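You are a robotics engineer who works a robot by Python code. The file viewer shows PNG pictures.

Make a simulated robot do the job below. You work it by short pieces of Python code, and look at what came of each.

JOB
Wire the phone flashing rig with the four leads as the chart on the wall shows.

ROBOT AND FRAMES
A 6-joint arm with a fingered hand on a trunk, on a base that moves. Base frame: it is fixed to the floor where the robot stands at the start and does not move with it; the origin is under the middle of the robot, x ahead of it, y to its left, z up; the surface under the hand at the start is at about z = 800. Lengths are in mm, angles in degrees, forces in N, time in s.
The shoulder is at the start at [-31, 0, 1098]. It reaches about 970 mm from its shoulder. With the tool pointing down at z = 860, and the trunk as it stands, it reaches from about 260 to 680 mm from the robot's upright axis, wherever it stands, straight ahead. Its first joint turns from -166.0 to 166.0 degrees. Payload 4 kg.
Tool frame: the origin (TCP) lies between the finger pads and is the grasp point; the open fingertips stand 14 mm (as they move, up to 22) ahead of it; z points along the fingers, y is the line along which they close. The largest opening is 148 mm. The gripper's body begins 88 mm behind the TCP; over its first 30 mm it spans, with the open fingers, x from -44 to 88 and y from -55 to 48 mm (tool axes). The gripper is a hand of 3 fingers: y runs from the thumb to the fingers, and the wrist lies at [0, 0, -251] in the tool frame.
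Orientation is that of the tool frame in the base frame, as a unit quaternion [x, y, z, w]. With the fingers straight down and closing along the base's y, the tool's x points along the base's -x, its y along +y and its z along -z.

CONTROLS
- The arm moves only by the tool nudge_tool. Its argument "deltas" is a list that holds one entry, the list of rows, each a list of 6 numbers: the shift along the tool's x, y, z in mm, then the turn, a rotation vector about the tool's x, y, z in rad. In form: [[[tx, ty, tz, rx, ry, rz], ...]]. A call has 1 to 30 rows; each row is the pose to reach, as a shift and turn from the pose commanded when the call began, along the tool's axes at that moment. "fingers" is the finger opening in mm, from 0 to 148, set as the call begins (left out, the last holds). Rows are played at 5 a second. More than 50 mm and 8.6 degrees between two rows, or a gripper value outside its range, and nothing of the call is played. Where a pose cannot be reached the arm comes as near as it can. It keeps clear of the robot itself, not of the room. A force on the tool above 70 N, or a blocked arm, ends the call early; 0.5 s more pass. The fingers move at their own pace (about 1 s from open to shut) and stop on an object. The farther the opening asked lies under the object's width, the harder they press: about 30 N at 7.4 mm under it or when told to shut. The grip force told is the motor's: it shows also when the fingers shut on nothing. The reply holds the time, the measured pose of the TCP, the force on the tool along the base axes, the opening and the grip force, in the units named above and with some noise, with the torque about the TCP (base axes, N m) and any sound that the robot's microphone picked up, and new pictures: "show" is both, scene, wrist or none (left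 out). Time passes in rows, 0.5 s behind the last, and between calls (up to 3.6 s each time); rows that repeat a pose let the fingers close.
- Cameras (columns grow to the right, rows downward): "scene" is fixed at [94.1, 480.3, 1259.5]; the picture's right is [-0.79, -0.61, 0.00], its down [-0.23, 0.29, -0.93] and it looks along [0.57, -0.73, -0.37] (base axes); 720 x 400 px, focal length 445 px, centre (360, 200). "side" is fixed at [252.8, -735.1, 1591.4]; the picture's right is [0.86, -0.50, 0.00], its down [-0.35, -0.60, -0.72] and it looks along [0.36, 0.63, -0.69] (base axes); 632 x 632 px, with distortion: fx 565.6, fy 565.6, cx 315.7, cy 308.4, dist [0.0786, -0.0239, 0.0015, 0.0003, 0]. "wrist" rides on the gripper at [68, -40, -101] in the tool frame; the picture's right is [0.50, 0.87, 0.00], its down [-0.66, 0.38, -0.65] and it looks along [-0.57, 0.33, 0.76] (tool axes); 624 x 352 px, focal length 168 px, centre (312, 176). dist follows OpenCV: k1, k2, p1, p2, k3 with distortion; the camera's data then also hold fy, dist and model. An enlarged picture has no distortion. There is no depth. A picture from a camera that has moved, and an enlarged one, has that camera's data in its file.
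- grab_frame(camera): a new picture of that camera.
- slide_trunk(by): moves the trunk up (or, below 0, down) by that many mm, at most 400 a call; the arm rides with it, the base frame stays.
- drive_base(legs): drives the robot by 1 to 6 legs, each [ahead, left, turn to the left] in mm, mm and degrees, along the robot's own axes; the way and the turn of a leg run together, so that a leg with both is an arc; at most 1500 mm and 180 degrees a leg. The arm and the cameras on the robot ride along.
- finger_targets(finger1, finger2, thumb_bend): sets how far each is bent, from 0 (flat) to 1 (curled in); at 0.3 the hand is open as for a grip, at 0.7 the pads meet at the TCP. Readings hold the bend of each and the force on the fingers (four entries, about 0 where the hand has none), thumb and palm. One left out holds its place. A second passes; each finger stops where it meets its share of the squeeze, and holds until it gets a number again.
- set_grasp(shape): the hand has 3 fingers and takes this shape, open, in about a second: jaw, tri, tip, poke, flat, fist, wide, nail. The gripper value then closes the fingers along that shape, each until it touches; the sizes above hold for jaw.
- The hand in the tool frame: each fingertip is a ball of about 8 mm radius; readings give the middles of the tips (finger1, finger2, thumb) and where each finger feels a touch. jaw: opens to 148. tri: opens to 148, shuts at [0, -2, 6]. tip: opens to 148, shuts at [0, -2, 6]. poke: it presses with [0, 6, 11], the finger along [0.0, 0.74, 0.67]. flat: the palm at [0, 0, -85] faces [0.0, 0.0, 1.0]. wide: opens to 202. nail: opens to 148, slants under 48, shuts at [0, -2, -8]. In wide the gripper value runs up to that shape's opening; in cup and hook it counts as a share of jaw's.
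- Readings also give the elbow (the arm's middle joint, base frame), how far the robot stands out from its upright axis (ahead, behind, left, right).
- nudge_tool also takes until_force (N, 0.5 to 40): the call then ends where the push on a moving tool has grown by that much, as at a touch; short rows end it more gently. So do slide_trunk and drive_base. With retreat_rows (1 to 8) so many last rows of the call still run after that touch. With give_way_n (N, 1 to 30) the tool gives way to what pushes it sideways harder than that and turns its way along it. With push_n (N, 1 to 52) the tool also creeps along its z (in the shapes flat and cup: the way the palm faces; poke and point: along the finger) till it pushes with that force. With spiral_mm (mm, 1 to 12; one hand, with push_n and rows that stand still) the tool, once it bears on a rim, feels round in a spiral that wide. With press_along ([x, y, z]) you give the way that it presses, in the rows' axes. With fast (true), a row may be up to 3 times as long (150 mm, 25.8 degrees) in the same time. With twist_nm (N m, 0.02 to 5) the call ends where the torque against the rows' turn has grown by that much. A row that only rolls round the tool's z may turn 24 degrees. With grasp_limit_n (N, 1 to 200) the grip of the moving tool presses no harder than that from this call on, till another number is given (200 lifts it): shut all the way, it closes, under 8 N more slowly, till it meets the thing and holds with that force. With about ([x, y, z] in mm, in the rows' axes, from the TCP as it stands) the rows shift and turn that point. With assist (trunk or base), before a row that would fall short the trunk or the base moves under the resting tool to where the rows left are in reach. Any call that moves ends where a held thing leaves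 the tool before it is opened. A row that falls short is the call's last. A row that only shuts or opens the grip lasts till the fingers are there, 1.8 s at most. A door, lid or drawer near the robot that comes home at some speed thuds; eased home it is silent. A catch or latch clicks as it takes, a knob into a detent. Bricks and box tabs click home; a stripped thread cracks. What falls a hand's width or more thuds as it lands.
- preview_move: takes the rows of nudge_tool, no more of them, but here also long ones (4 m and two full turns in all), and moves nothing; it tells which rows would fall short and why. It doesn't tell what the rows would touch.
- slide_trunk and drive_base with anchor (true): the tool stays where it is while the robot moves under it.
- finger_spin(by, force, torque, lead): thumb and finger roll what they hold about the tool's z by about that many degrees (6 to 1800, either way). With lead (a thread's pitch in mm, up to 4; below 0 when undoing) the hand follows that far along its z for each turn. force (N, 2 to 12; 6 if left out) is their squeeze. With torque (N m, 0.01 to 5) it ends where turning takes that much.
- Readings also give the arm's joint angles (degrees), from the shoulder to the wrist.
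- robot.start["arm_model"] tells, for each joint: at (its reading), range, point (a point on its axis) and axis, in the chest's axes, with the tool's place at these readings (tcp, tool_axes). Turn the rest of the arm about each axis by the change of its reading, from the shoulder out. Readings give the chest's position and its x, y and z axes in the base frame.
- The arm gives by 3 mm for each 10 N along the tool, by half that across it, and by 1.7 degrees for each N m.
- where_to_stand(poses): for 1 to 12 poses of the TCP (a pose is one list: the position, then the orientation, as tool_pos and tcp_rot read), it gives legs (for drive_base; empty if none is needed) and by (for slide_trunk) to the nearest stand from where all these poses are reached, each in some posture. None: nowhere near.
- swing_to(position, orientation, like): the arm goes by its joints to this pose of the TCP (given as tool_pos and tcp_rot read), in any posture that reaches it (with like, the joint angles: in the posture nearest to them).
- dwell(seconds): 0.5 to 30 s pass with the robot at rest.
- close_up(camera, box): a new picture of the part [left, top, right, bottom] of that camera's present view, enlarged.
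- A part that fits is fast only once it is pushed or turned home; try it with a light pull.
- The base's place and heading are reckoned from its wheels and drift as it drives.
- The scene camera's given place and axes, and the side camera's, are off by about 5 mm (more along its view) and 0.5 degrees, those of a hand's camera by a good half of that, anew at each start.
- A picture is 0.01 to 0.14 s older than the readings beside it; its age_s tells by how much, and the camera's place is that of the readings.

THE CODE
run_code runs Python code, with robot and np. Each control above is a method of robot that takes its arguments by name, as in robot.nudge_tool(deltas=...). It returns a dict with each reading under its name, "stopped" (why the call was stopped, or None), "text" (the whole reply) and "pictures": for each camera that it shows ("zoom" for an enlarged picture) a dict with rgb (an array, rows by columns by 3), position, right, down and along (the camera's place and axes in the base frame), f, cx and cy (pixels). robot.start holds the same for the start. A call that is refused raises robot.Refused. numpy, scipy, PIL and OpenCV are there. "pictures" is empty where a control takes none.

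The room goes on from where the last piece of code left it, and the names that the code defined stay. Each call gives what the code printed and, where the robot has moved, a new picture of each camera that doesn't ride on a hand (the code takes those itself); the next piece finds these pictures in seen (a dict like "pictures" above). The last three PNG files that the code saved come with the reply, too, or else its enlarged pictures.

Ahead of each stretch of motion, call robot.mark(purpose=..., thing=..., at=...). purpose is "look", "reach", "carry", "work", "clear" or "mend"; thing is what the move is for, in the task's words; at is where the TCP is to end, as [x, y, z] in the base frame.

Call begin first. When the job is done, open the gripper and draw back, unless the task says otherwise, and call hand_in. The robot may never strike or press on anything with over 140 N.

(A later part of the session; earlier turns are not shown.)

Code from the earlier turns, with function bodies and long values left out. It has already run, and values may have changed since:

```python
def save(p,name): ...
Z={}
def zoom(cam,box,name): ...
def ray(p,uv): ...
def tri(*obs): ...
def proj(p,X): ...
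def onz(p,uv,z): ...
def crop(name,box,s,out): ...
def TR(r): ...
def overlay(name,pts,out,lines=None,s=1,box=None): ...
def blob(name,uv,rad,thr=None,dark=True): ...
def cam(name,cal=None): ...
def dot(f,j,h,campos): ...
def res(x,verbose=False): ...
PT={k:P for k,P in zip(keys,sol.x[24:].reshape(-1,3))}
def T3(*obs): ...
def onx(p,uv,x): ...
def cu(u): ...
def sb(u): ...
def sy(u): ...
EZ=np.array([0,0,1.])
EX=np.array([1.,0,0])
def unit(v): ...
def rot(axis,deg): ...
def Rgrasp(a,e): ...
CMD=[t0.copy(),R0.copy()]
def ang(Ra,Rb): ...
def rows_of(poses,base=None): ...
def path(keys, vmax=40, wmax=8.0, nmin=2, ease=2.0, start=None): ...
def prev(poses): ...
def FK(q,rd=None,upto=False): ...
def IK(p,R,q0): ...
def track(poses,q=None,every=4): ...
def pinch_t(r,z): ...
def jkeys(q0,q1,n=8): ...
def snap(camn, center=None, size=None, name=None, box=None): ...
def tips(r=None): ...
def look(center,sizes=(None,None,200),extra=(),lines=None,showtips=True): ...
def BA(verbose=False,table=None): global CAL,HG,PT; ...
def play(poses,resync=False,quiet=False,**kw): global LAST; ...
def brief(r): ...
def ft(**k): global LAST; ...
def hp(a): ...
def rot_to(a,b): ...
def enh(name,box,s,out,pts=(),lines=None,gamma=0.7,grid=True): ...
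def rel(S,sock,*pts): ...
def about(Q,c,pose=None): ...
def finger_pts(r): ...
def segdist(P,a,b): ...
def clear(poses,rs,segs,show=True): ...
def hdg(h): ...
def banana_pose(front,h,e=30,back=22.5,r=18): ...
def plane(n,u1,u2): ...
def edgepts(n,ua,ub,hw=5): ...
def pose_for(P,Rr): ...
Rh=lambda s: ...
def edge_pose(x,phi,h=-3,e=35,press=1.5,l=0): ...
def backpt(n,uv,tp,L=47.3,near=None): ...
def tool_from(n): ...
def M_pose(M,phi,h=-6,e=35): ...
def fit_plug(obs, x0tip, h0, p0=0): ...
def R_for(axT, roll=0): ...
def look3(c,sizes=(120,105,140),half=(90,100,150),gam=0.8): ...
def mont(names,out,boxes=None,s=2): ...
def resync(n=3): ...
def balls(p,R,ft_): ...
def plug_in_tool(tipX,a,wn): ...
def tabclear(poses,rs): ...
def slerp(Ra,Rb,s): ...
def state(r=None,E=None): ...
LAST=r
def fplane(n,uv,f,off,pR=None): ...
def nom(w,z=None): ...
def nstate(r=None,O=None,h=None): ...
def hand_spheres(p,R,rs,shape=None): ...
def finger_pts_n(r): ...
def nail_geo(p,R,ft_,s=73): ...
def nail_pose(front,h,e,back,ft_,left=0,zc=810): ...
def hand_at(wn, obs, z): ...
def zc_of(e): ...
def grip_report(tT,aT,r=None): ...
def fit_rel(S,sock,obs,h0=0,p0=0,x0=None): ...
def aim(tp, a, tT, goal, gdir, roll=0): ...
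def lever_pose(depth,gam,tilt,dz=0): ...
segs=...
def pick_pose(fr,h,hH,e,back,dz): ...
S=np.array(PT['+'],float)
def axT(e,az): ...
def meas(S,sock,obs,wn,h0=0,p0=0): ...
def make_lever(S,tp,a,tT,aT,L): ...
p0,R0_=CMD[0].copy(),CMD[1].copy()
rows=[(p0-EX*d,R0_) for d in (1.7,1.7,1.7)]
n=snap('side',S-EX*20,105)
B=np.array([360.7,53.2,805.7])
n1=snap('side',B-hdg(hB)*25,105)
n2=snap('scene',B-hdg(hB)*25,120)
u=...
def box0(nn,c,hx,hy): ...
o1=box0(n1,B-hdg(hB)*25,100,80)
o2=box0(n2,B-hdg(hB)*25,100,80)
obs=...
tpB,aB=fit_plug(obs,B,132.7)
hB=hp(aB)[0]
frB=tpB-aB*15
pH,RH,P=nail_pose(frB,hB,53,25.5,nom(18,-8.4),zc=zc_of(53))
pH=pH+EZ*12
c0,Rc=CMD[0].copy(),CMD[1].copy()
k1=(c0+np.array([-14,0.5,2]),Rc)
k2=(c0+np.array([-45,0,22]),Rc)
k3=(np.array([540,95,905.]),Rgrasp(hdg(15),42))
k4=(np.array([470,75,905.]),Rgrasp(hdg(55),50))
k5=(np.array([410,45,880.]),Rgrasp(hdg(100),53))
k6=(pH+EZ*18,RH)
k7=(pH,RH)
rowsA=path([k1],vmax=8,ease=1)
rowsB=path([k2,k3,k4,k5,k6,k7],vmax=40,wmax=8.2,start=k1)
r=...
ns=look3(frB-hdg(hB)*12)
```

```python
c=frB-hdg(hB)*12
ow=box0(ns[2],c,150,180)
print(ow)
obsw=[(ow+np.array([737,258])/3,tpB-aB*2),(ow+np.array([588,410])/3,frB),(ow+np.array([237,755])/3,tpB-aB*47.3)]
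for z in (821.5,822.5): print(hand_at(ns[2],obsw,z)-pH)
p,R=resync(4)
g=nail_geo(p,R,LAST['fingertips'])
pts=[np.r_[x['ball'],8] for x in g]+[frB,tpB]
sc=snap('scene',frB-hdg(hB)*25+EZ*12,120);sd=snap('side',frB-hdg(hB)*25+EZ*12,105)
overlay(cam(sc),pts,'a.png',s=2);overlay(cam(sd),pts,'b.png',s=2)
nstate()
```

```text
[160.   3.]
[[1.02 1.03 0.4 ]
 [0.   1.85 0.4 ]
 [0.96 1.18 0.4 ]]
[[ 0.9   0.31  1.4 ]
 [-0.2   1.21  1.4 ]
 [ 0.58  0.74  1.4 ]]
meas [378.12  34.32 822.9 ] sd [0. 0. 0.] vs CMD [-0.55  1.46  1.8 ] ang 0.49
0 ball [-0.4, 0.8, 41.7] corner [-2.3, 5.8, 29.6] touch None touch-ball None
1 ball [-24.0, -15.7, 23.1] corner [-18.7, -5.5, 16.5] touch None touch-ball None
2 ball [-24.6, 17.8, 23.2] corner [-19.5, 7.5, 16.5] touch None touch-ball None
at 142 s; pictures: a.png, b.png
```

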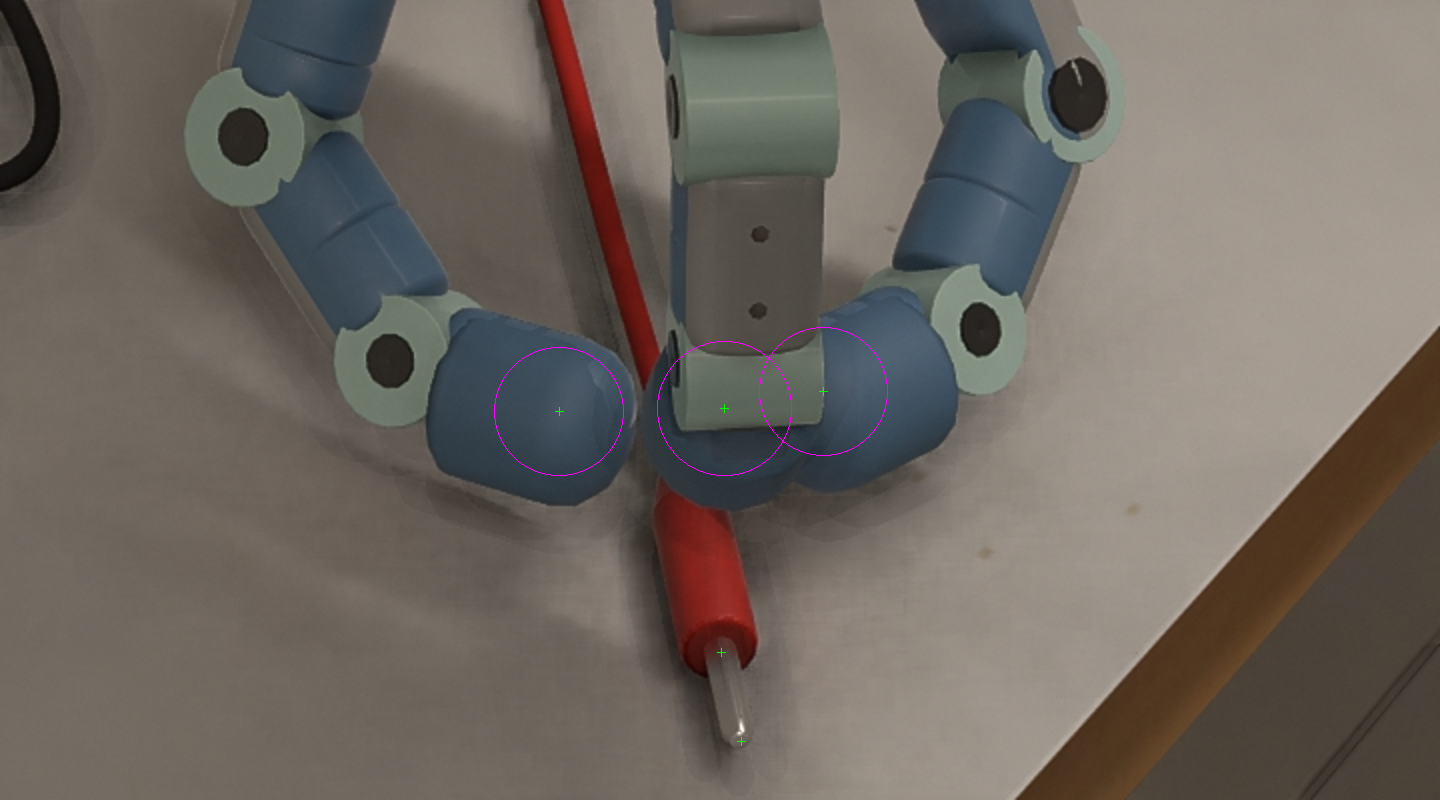

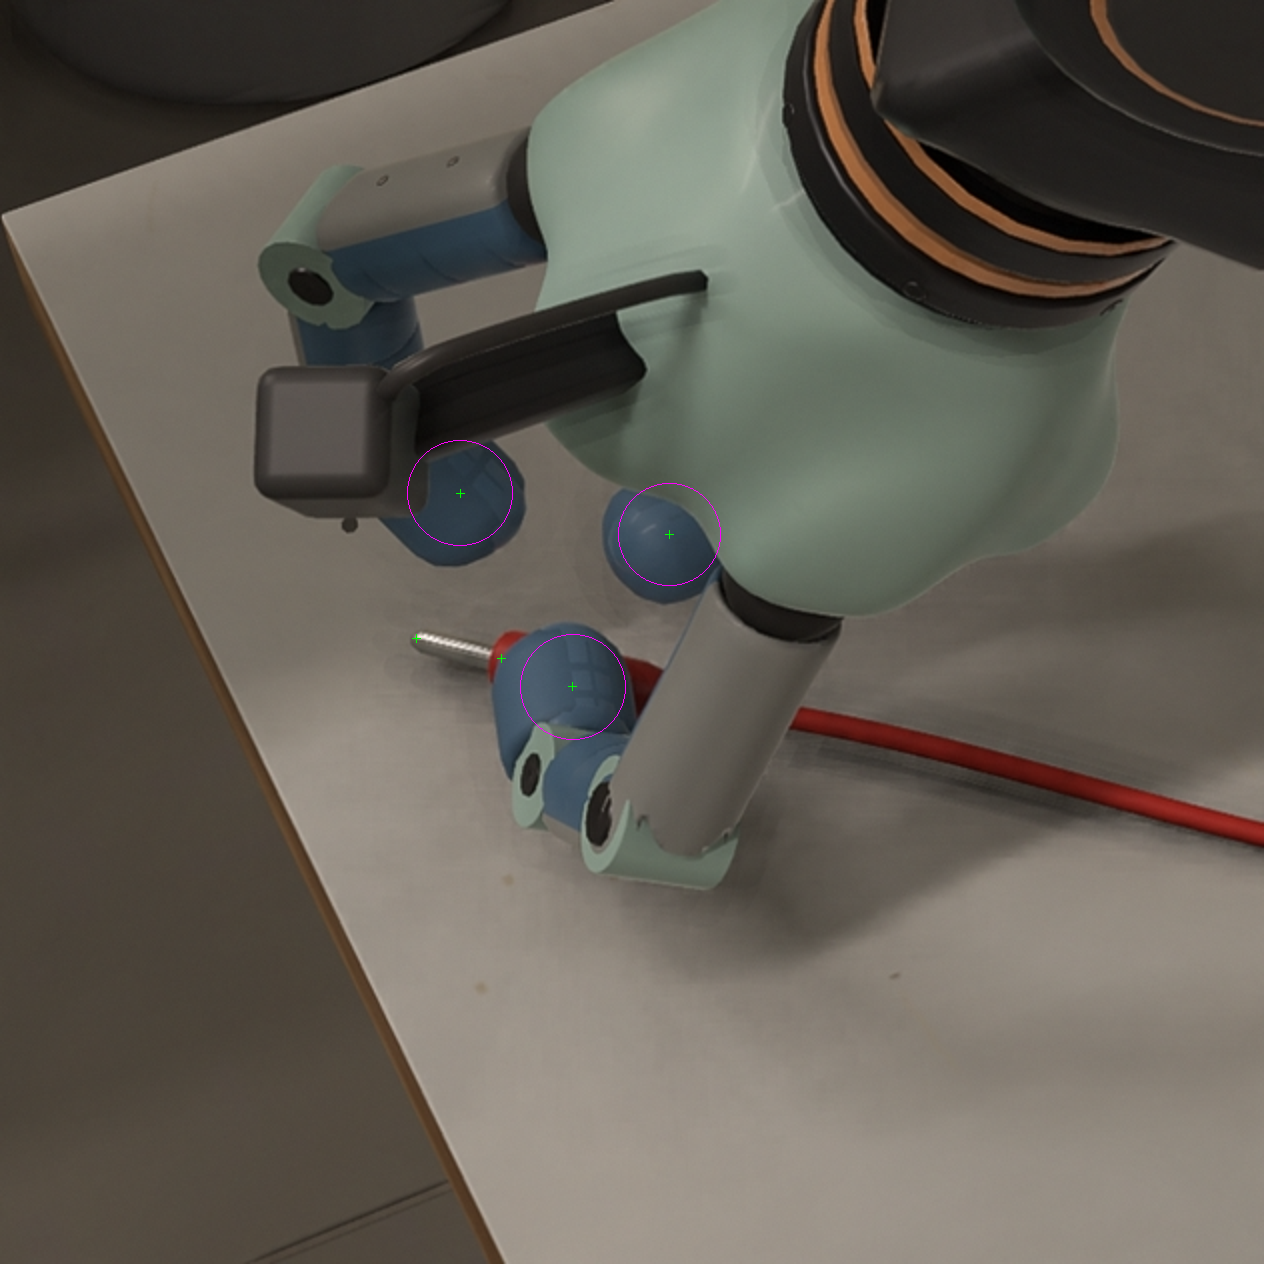

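```python
pP,RP,P=pick_pose(frB,hB,hB,53,24.8,-0.6)
pP=pP-hdg(hB)*0.6+np.array([0,0,-0.7])
print(pP,pP-CMD[0])
rows=[(CMD[0]+(pP-CMD[0])*s,RP) for s in (0.35,0.65,0.85,1,1,1)]
r=play(rows,until_force=9)
nstate()
```

```text
[380.12  31.3  806.62] [  1.45  -1.57 -14.49]
t 143.6 stopped None pos [379.1  32.1 807.9] err [-1.02  0.8   1.28] angerr 0.28 F [-0.6, 0.0, 3.6] T [-0.09, -0.03, -0.04] w 19.5 ff 0.1 [0.0, 1.2, 0.0, 0.0, 2.4, 0.1] bend [0.7, 0.71, 0.58] tips [[15.0, 8.5, -8.0], [-14.6, 8.0, -7.5], [0.2, -17.0, -8.9]] q [8.5, 44.0, 0.0, 98.8, -153.6, -62.1, 78.7]
  extra {'mean force': [-0.5, 0.29, 3.07], 'touch': [None, [-38.3, 17.2, -7.7], [-3.8, -41.9, -7.2]]}
0 ball [-2.4, 0.3, 26.8] corner [-4.4, 5.4, 14.6] touch None touch-ball None
1 ball [-25.9, -16.4, 8.3] corner [-20.7, -6.1, 1.6] touch [-37.1, -33.9, -1.1] touch-ball [-11.2 -17.5  -9.4]
2 ball [-26.6, 17.3, 9.7] corner [-21.3, 7.1, 2.9] touch [-36.7, 34.5, -1.1] touch-ball [-10.1  17.2 -10.8]
at 144 s; pictures: scene, side
```

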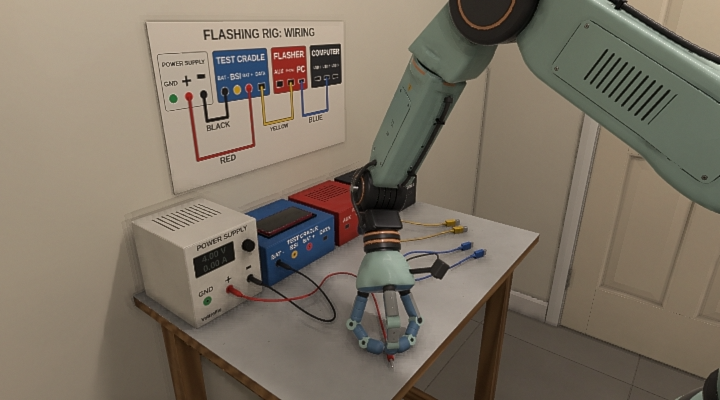

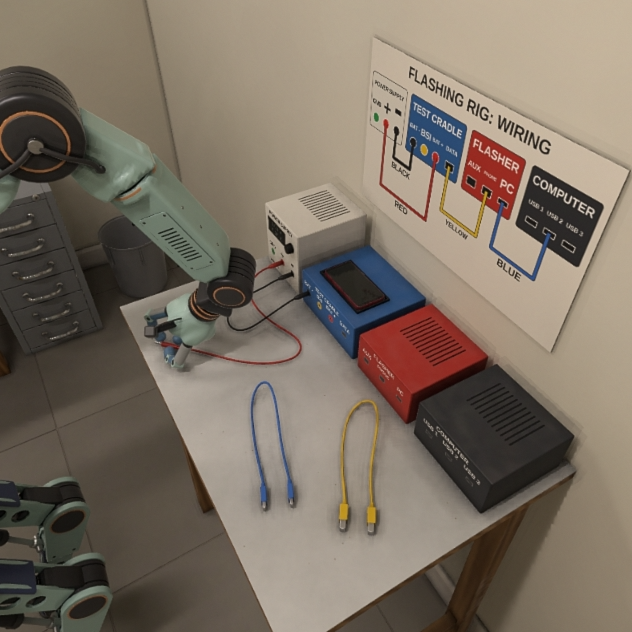

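```python
pP=CMD[0]-EZ*0.6
r=play([(pP,RP)]*4,fingers=6.5,grasp_limit_n=10)
nstate()
ns=look3(frB-hdg(hB)*12)
```

```text
t 144.8 stopped None pos [378.9  32.1 806.8] err [-1.22  0.8   0.78] angerr 0.28 F [-0.6, -0.4, 1.4] T [-0.02, -0.03, 0.0] w 10.7 ff 4.8 [0.1, 3.1, 0.0, 0.0, 4.3, 0.0] bend [0.74, 0.73, 0.6] tips [[7.9, 4.9, -10.8], [-10.6, 7.1, -9.0], [0.3, -13.0, -9.5]] q [8.5, 44.2, 0.0, 98.7, -153.6, -62.1, 78.7]
  extra {'mean force': [-0.16, -0.11, 0.96], 'touch': [None, [-8.8, 0.9, -2.0], [-5.4, -8.3, -3.2]]}
0 ball [-10.3, 0.0, 23.1] corner [-12.3, 5.0, 11.0] touch None touch-ball None
1 ball [-24.2, -13.5, 10.2] corner [-19.1, -3.2, 3.5] touch [-19.7, -4.8, 3.9] touch-ball [ 4.5  8.7 -6.3]
2 ball [-25.1, 14.0, 10.3] corner [-19.9, 3.8, 3.6] touch [-21.8, 4.8, 3.8] touch-ball [ 3.3 -9.2 -6.5]
['scene239', 'side240', 'wrist241'] [378.57  32.62 807.91]
at 145 s; pictures: scene, side, a.png, b.png, c.png
```

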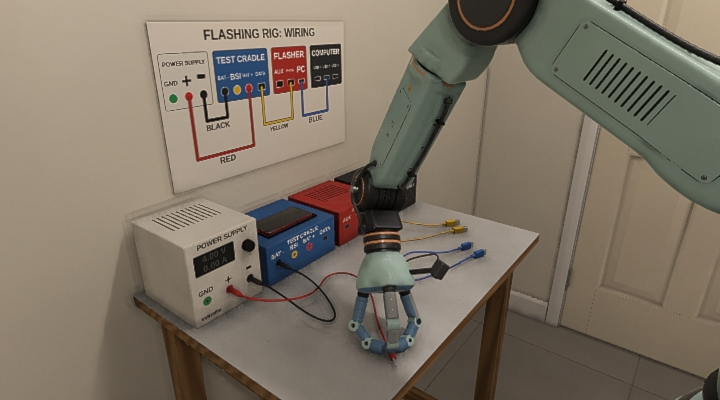

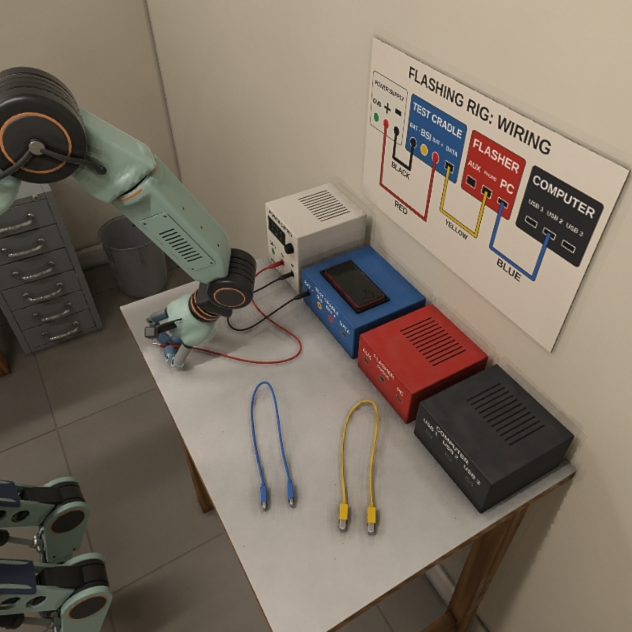

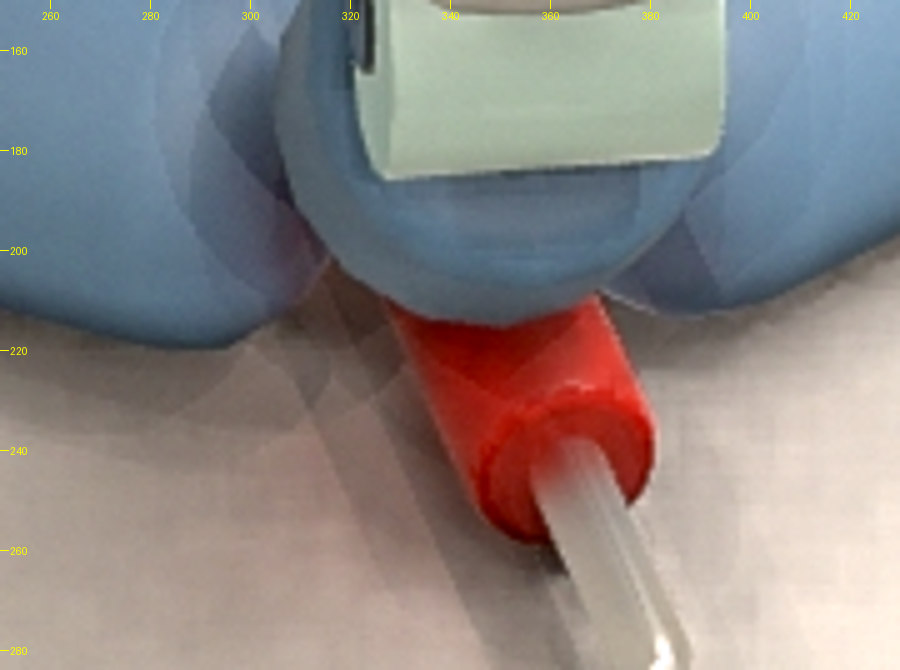

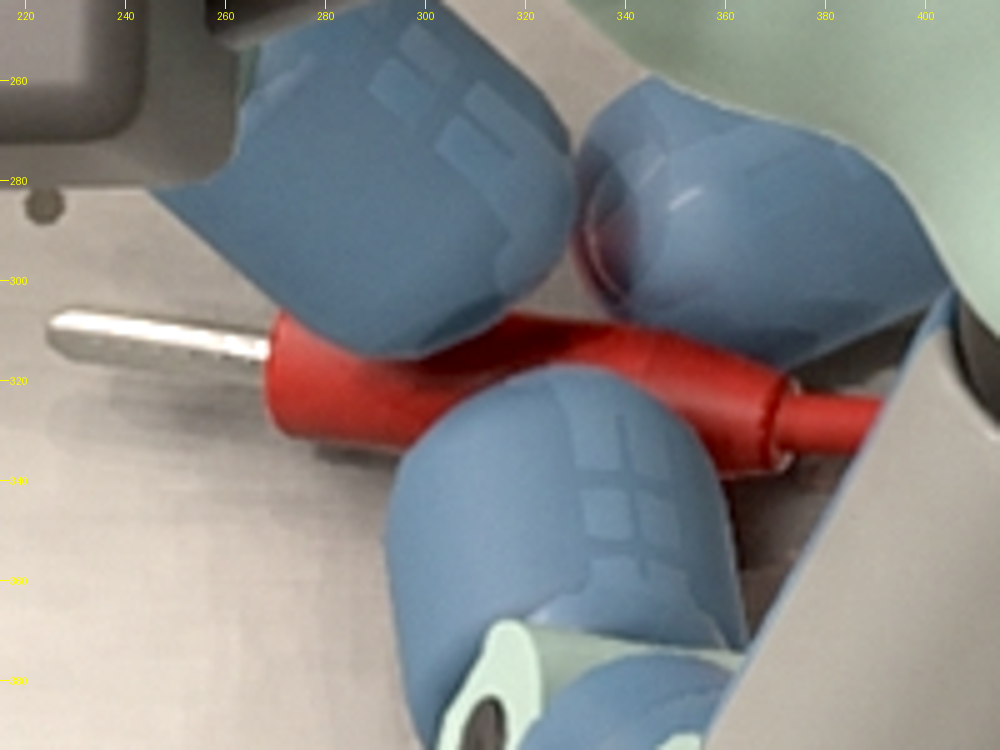

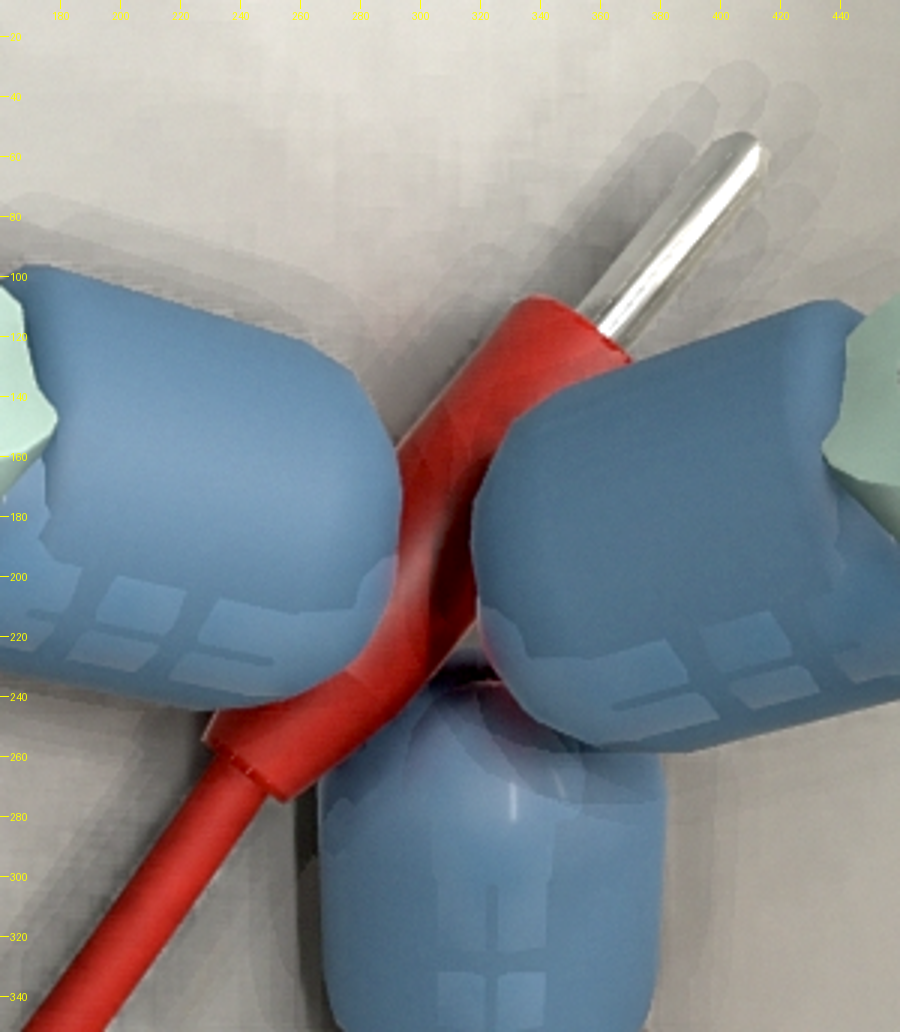

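```python
c=frB-hdg(hB)*12
oa=box0(ns[0],c,90,67);ob=box0(ns[1],c,100,75);oc=box0(ns[2],c,150,180)
obs=[(ns[0],oa+np.array([568,468])/5,15),(ns[0],oa+np.array([662,655])/5,2),(ns[1],ob+np.array([72,335])/5,2),(ns[1],ob+np.array([292,373])/5,15),(ns[1],ob+np.array([785,423])/5,47.3)]
tp,a=fit_plug(obs,tpB,138)
p,R=tool_from(ns[2])
tT,aT=R.T@(tp-p),R.T@a;print(tT,aT,np.degrees(np.arccos(aT[2])))
for uv,d in (((738,158),2),((585,345),15),((248,768),47.3)): print(proj(cam(ns[2]),tp-a*d),oc+np.array(uv)/3)
grip_report(tT,aT)
S=np.array(PT['BAT+'],float);print(S)
gd=hdg(0)*np.cos(np.radians(5))+EZ*np.sin(np.radians(5))
pG,RG=aim(tp,a,tT,S+np.array([-16,0,1]),gd)
print(pG,hp(RG[:,2]))
c0,Rc=CMD[0].copy(),CMD[1].copy()
lift=[(c0+EZ*d,Rc) for d in (3,9,17)]
def Rh(h,de=0): 
    h0=hp(Rc[:,2])[0];return rot(EZ,h-h0)@rot(hdg(h0+90),de)@Rc
keys=[(c0+np.array([8,-6,45]),Rh(126)),(np.array([450,-10,880.]),Rh(90,-3)),(np.array([520,-60,885.]),Rh(45,-8)),(np.array([575,-88,868.]),Rh(10,-6)),(pG,RG)]
rows=path(keys,vmax=36,wmax=8.0,start=lift[-1])
print(len(rows));track(rows,every=2)
segs2=segs+[([636,101.6,842.8],[660,101.6,842.8],5.5)]
clear(rows[-4:],[9,13,13],segs2)
```

```text
tip [355.42  48.5  807.5 ] heading/pitch [141.68   1.55] res [ 2.02  1.47  0.29 -0.22  2.72  0.08 -1.04 -2.5   0.66  0.03]
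[21.75  5.47 16.88] [0.77 0.27 0.58] 54.87114486355155
[398.63  68.4 ] [406.    60.67]
[352.97 125.78] [355. 123.]
[236.23 272.48] [242.67 264.  ]
0 ball [-25.1  -4.5  17.2] joint [-13.6  -7.9  32.2] c1 [-28.1  -7.8   4.7] c2 [-26.6   2.    5.8] touch None
1 ball [-41.3 -14.2   3.6] joint [-54.4 -28.1   1.3] c1 [-34.8  -4.2  -2.2] c2 [-28.6 -10.7   2.2] touch [-35.7  -5.8  -2. ]
2 ball [-37.9  12.9   6.6] joint [-46.1  30.2   7.7] c1 [-26.8   6.1   4.1] c2 [-34.5   2.8  -1.4] touch [-36.2   4.   -0.9]
[659.82 -93.43 842.74]
[617.4  -96.6  840.57] [ -8.18 -49.59]
20
0 [382.04  29.78 831.6 ] [   9.22   41.46    0.     99.23 -153.14  -63.63   80.18] 0.0
2 [401.01  17.35 862.71] [  13.31   37.8     0.    100.59 -146.79  -64.31   85.74] 0.0
4 [429.43   1.91 875.83] [  17.29   36.72    0.    101.01 -138.59  -62.84   91.62] 0.0
6 [456.7  -14.41 880.8 ] [  20.39   36.01    0.    102.75 -129.3   -59.1    96.27] 0.0
8 [481.4  -32.58 883.31] [  22.75   35.02    0.    106.06 -117.91  -53.93   98.29] 0.0
10 [505.53 -50.6  884.75] [  23.74   34.      0.    109.72 -104.48  -48.16   98.89] 0.0
12 [529.79 -65.92 884.22] [ 22.49  32.88   0.   113.04 -88.84 -40.91  98.57] 0.0
14 [553.4  -79.4  877.05] [ 18.97  32.55   0.   114.78 -69.64 -31.85  95.82] 0.0
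16 [581.09 -89.7  865.12] [ 13.9   34.1    0.   112.99 -43.97 -22.67  87.69] 0.0
18 [612.53 -95.91 844.1 ] [  9.14  38.41   0.   106.29 -11.66 -14.43  70.88] 0.0
19 [617.4  -96.6  840.57] [  8.49  39.21   0.   104.99  -4.86 -13.44  66.22] 0.0
[581.09 -89.7  865.12] [134.67 131.6  108.63  83.63  54.34 169.17  60.91  53.69]
[598.36 -93.54 854.25] [128.33 119.85  97.63  65.69  43.73 155.76  38.    43.1 ]
[612.53 -95.91 844.1 ] [117.55 105.59  91.54  53.33  32.2  143.54  23.51  33.22]
[617.4  -96.6  840.57] [114.5  100.99  89.79  49.38  28.56 139.86  18.57  29.79]
at 145 s; pictures: none, as the robot has not moved
```

```python
robot.mark(purpose='carry',thing='red lead plug to cradle BAT+',at=pG.tolist())
r=play(lift+rows)
ns=look3(S-EX*20)
```

```text
t 149.9 stopped None pos [615.5 -93.2 839. ] err [-1.9   3.4  -1.57] angerr 0.58 F [-0.5, 0.2, 0.3] T [-0.02, 0.02, 0.0] w 8.2 ff 5.0 [1.1, 5.0, 0.0, 0.0, 4.9, 0.0] bend [0.74, 0.73, 0.61] tips [[7.7, 4.4, -9.6], [-11.3, 5.9, -7.8], [-0.3, -11.9, -8.4]] q [8.3, 38.7, 0.0, 105.6, -5.4, -13.1, 66.9]
  extra {'touch': [[2.8, 2.4, -2.8], [-8.2, -0.5, -4.4], [-4.1, -8.0, -2.5]]}
['scene242', 'side243', 'wrist244'] [615.12 -96.01 838.48]
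at 150 s; pictures: scene, side, a.png, b.png, c.png
```

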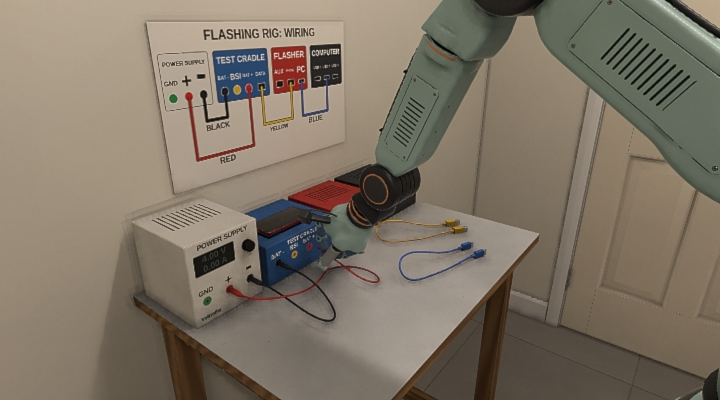

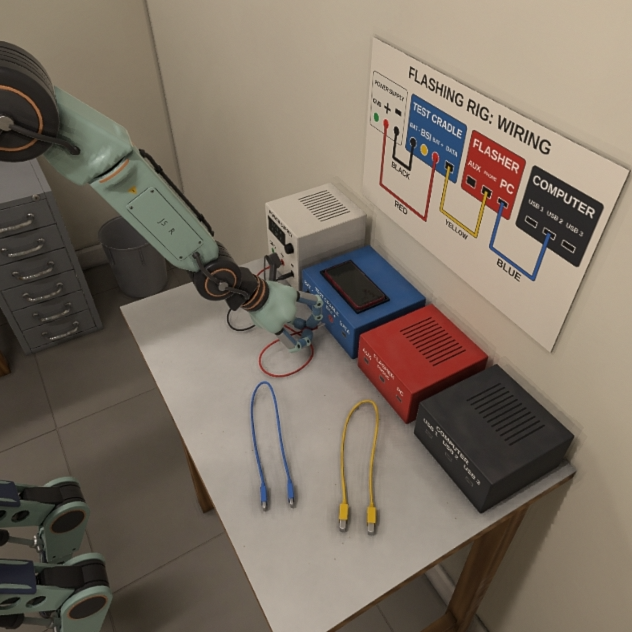

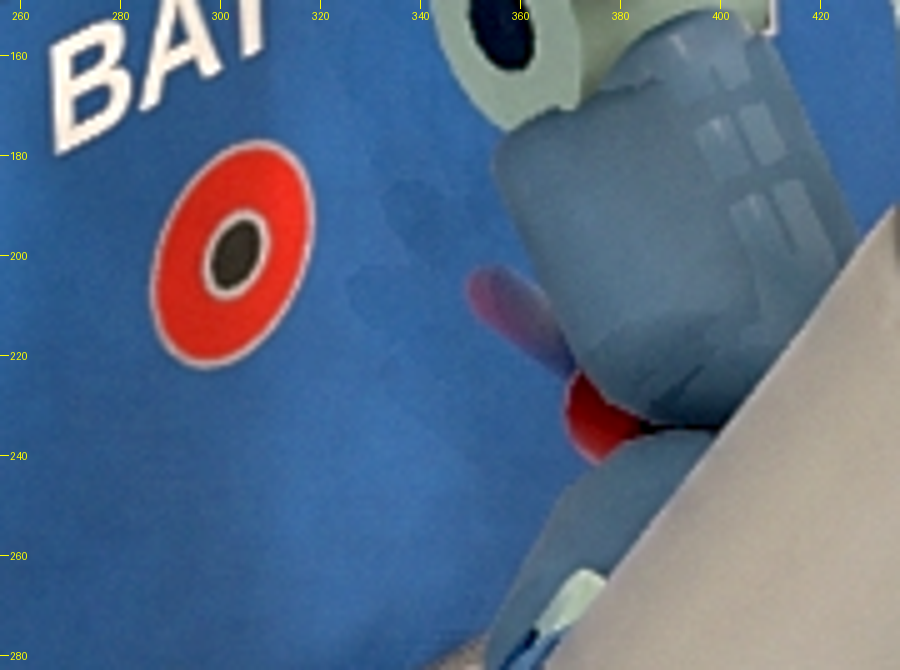

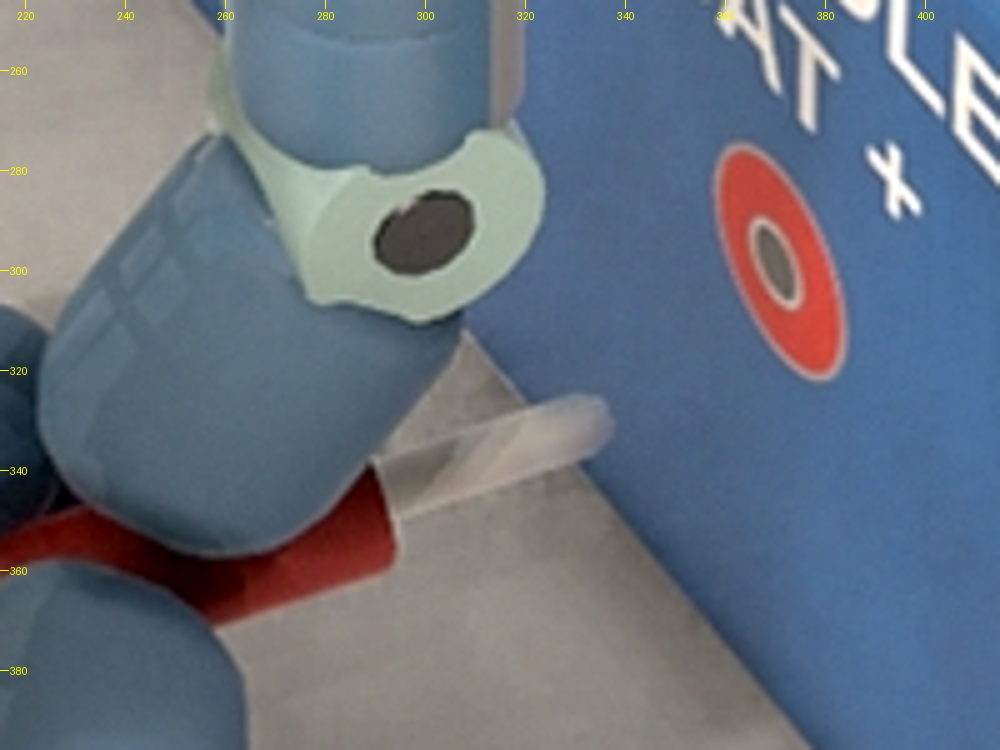

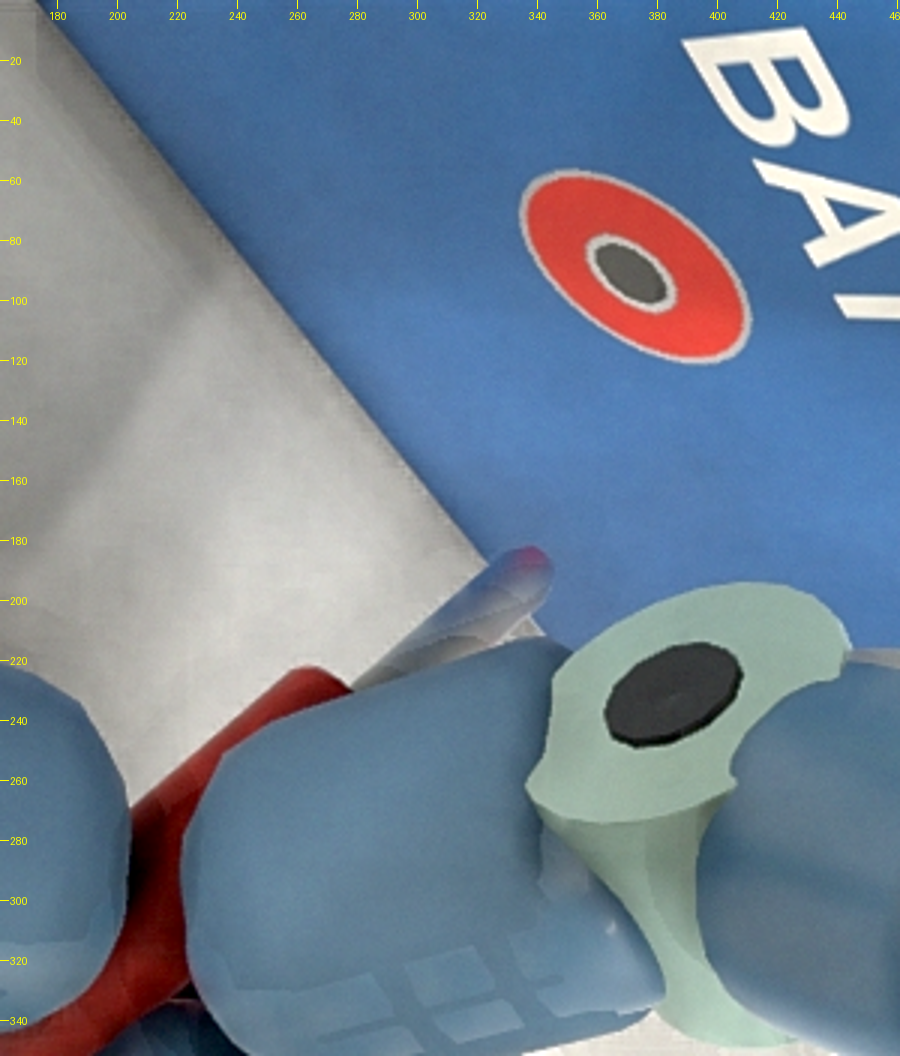

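```python
def offs(ns,c,half=(90,100,150)):
    out=[]
    for n,h,camn in zip(ns,half,('scene','side','wrist')):
        hv=int(h*(0.75 if camn!='wrist' else 1.2));o=box0(n,c,h,hv);s=5 if h<=100 else 3 if h<=170 else 2
        out.append((lambda x,y,o=o,s=s,n=n:(n,o+np.array([x,y])/s)))
    return out
A_,B_,C_=offs(ns,S-EX*20)
sock=[A_(236,255),B_(778,262),C_(632,273)]
obs=[A_(492,293)+(2,),A_(613,384)+(15,),B_(582,425)+(2,),B_(372,497)+(15,),C_(525,573)+(2,),C_(345,722)+(15,)]
tp,a,tT,aT=meas(S,sock,obs,ns[2])
```

```text
tip [643.76 -99.61 843.64] heading/pitch [-10.12  10.46] res [-0.21 -0.21 -0.76  1.24 -0.39 -1.89  2.99 -0.83 -2.44  2.38  1.36 -0.49]
rel [-16.06  -6.18   0.91]
wrist-seen socket [ 0.   -1.06 -1.72]
tool [615.12 -94.95 840.2 ] CMD [617.4  -96.6  840.57]
tip in tool [21.1  12.37 15.98] axis [0.74 0.45 0.49] off z 60.5 toward 31.3
0 ball [-24.2  -0.1  16.6] joint [-11.    0.3  30.6] c1 [-27.7  -5.3   4.9] c2 [-27.9   4.7   4.8] touch [-27.4  -1.    6.1]
1 ball [-40.2 -13.7   5.5] joint [-50.7 -29.8   6.1] c1 [-36.2  -3.4  -1.9] c2 [-28.5  -8.2   2.4] touch [-37.6  -4.2   2.2]
2 ball [-40.5  11.9   6.1] joint [-51.6  27.6   6.3] c1 [-28.6   6.9   3.1] c2 [-36.    1.7  -1.1] touch [-37.1   4.3   0.3]
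at 150 s; pictures: none, as the robot has not moved
```

```python
gd=hdg(0)*np.cos(np.radians(8))+EZ*np.sin(np.radians(8))
pG,RG=aim(tp,a,tT,S+np.array([-5.5,0,0]),gd)
rows=path([(pG,RG)],vmax=8,wmax=4,ease=1)
clear(rows,[9,13,12],segs2);track(rows,every=1)
robot.mark(purpose='carry',thing='red lead plug to cradle BAT+',at=pG.tolist())
r=play(rows,until_force=4)
ns=look3(S-EX*12)
```

```text
[619.08 -96.41 840.63] [115.29 102.39  91.66  49.91  30.31 141.41  16.62  30.02]
[622.43 -96.05 840.74] [116.29 104.14  93.98  50.04  32.49 143.34  12.73  30.45]
[625.78 -95.69 840.86] [117.35 105.98  96.46  50.13  34.82 145.38   8.9   30.86]
[627.46 -95.51 840.91] [117.89 106.93  97.76  50.14  36.03 146.43   7.01  31.06]
0 [619.08 -96.41 840.63] [  8.98  39.33   0.   104.35 -11.77 -12.71  71.35] 0.0
1 [622.43 -96.05 840.74] [  9.92  39.64   0.   102.93 -27.64 -11.68  83.72] 0.0
2 [625.78 -95.69 840.86] [ 10.81  40.03   0.   101.34 -45.42 -11.41  98.09] 0.0
3 [627.46 -95.51 840.91] [ 11.24  40.26   0.   100.47 -54.4  -11.6  105.41] 0.0
t 151.0 stopped None pos [626.2 -95.1 841.2] err [-1.26  0.41  0.29] angerr 0.63 F [0.3, 0.3, 0.1] T [0.02, 0.01, -0.03] w 8.5 ff 6.3 [1.2, 6.0, 0.0, 0.1, 5.9, 0.0] bend [0.75, 0.73, 0.61] tips [[7.4, 4.1, -10.7], [-10.6, 6.1, -7.5], [-0.3, -11.9, -8.4]] q [11.0, 39.7, 0.0, 101.1, -53.1, -11.1, 104.5]
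  extra {'touch': [[2.5, 1.4, -4.1], [-8.0, 0.1, -4.7], [-4.3, -7.0, -2.9]]}
['scene245', 'side246', 'wrist247'] [627.05 -97.26 840.36]
at 151 s; pictures: scene, side, a.png, b.png, c.png
```

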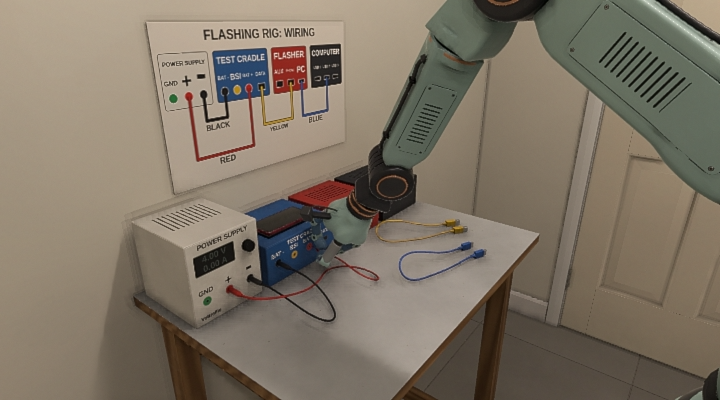

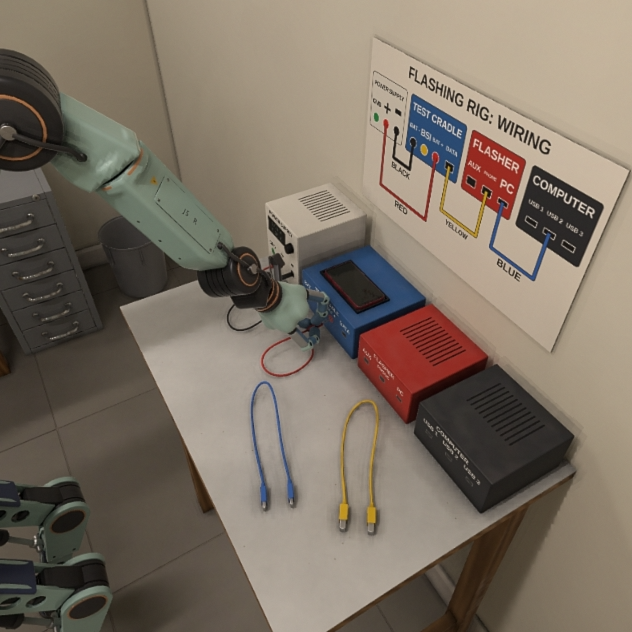

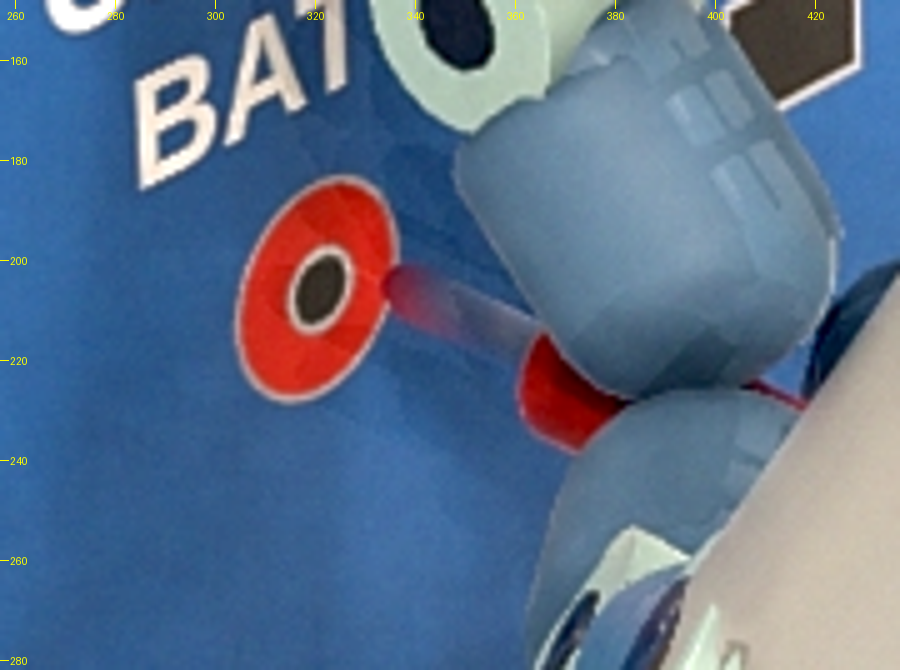

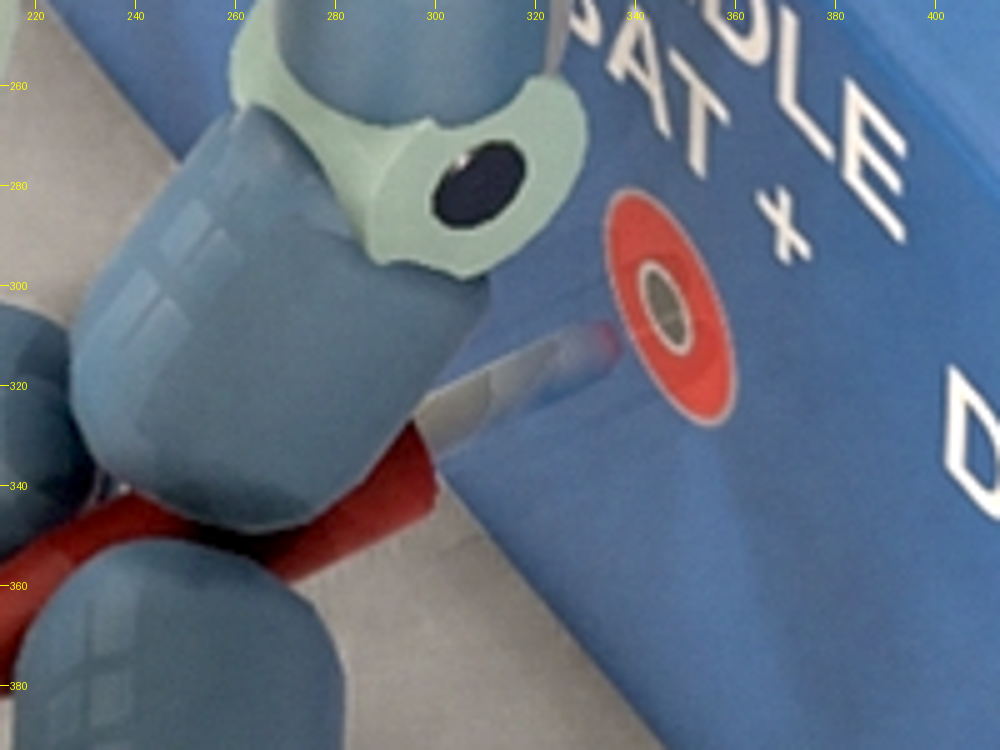

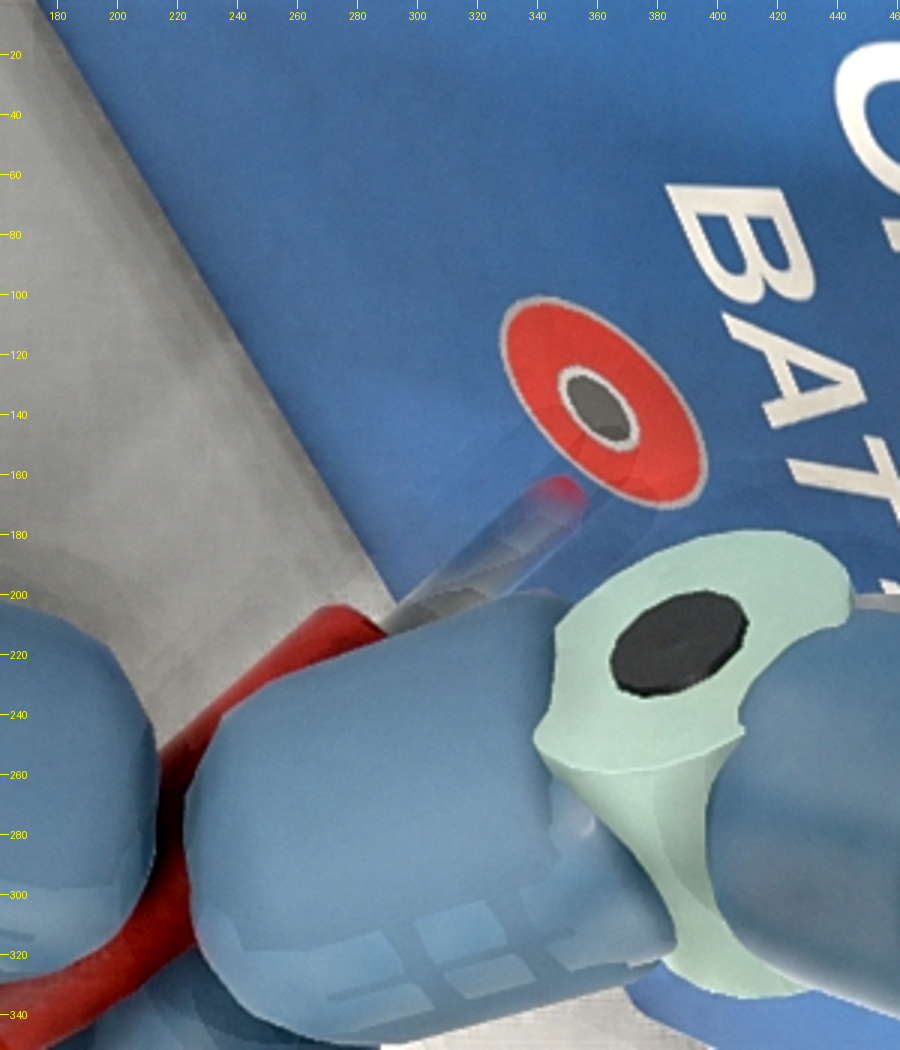

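```python
A_,B_,C_=offs(ns,S-EX*12)
sock=[A_(320,289),B_(667,307),C_(599,408)]
obs=[A_(410,292)+(2,),A_(570,368)+(15,),B_(592,347)+(2,),B_(403,443)+(15,),C_(556,503)+(2,),C_(376,662)+(15,)]
tp,a,tT,aT=meas(S,sock,obs,ns[2])
lp=make_lever(S,tp,a,tT,aT,37)
rows=[lp(*x) for x in [(-2.8,1,0),(-0.3,1,0),(2,1,0),(3.4,.7,1.5),(4.8,.4,4),(6.3,.15,6.5),(8,.03,9)]]
print(CMD[0]);clear(rows,[9,13,12],segs2);track(rows,every=1)
```

```text
tip [654.77 -94.83 844.73] heading/pitch [2.65 9.47] res [ 0.07 -0.69 -2.41  0.04 -1.59 -0.91  1.91  0.56 -2.48  2.35  1.75 -1.16]
rel [-5.06 -1.41  1.99]
wrist-seen socket [0.   0.11 0.92]
tool [627.05 -97.37 839.43] CMD [627.46 -95.51 840.91]
tip in tool [22.92 10.73 12.73] axis [0.78 0.41 0.47] off z 61.9 toward 27.9
0 ball [-23.9  -1.5  14.7] joint [-10.4  -2.2  28.3] c1 [-27.9  -6.2   3. ] c2 [-27.6   3.8   3.1] touch [-27.7  -1.3   4.3]
1 ball [-39.2 -13.9   2.9] joint [-50.5 -29.4   3.3] c1 [-34.8  -3.7  -4.3] c2 [-27.3  -9.   -0.3] touch [-36.7  -5.1   0.2]
2 ball [-38.9  11.5   4.1] joint [-49.1  27.7   5. ] c1 [-27.3   6.    0.7] c2 [-35.1   1.3  -3.5] touch [-35.9   2.9  -1.4]
[627.46 -95.51 840.91]
[629.72 -94.1  838.92] [116.48 104.41  95.88  47.8   33.49 144.15   4.75  29.06]
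[632.22 -94.1  838.92] [115.21 103.28  95.79  46.48  33.17 143.31   2.25  29.06]
[634.52 -94.1  838.92] [114.08 102.28  95.72  45.14  32.88 142.56  -0.05  29.06]
[635.62 -93.61 840.96] [113.01 101.59  95.32  44.27  32.72 141.9   -0.36  30.54]
[636.78 -93.11 843.17] [112.28 100.85  94.76  43.37  32.2  141.19  -0.18  31.8 ]
[638.13 -92.7  845.08] [111.62 100.02  94.21  42.37  31.54 140.45  -0.17  32.76]
[639.73 -92.5  846.18] [111.33  99.17  93.71  41.33  30.61 139.75  -0.38  32.92]
0 [629.72 -94.1  838.92] [ 11.02  40.67   0.    99.99 -54.11 -11.45 105.28] 0.0
1 [632.22 -94.1  838.92] [ 10.97  40.89   0.    99.43 -55.33 -11.23 106.57] 0.0
2 [634.52 -94.1  838.92] [ 10.92  41.1    0.    98.92 -56.51 -11.03 107.8 ] 0.0
3 [635.62 -93.61 840.96] [ 10.94  40.97   0.    99.79 -48.47 -12.54  99.8 ] 0.0
4 [636.78 -93.11 843.17] [ 10.99  40.94   0.   101.25 -38.57 -15.63  89.92] 0.0
5 [638.13 -92.7  845.08] [ 11.05  41.07   0.   102.55 -32.07 -19.01  83.44] 0.0
6 [639.73 -92.5  846.18] [ 11.11  41.43   0.   103.63 -27.58 -22.59  78.95] 0.0
at 151 s; pictures: none, as the robot has not moved
```

```python
rows=[lp(*x) for x in [(-3.2,1,0),(-1.5,1,0),(0.3,1,0),(2,1,0.7),(3.4,.7,2.7),(4.8,.4,5.2),(6.3,.15,7.7),(8,.03,10.2)]]
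robot.mark(purpose='work',thing='red lead plug into cradle BAT+',at=lp(15,0,22)[0].tolist())
r=play(rows,until_force=6)
ns=look3(S-EX*12)
```

```text
t 153.2 stopped None pos [637.2 -90.9 845.2] err [-2.48  1.61 -1.16] angerr 0.53 F [-2.6, -0.2, -0.8] T [0.03, -0.01, 0.01] w 9.4 ff 6.2 [0.0, 6.1, 0.0, 0.0, 5.6, 0.0] bend [0.75, 0.72, 0.61] tips [[7.4, 4.1, -10.7], [-11.6, 5.6, -8.2], [-0.4, -12.8, -9.2]] q [10.9, 41.1, 0.0, 105.1, -25.0, -24.3, 76.6]
  extra {'touch': [None, [-9.0, -0.3, -3.8], [-5.1, -7.8, -2.6]]}
['scene248', 'side249', 'wrist250'] [637.65 -92.08 845.33]
at 153 s; pictures: scene, side, a.png, b.png, c.png
```

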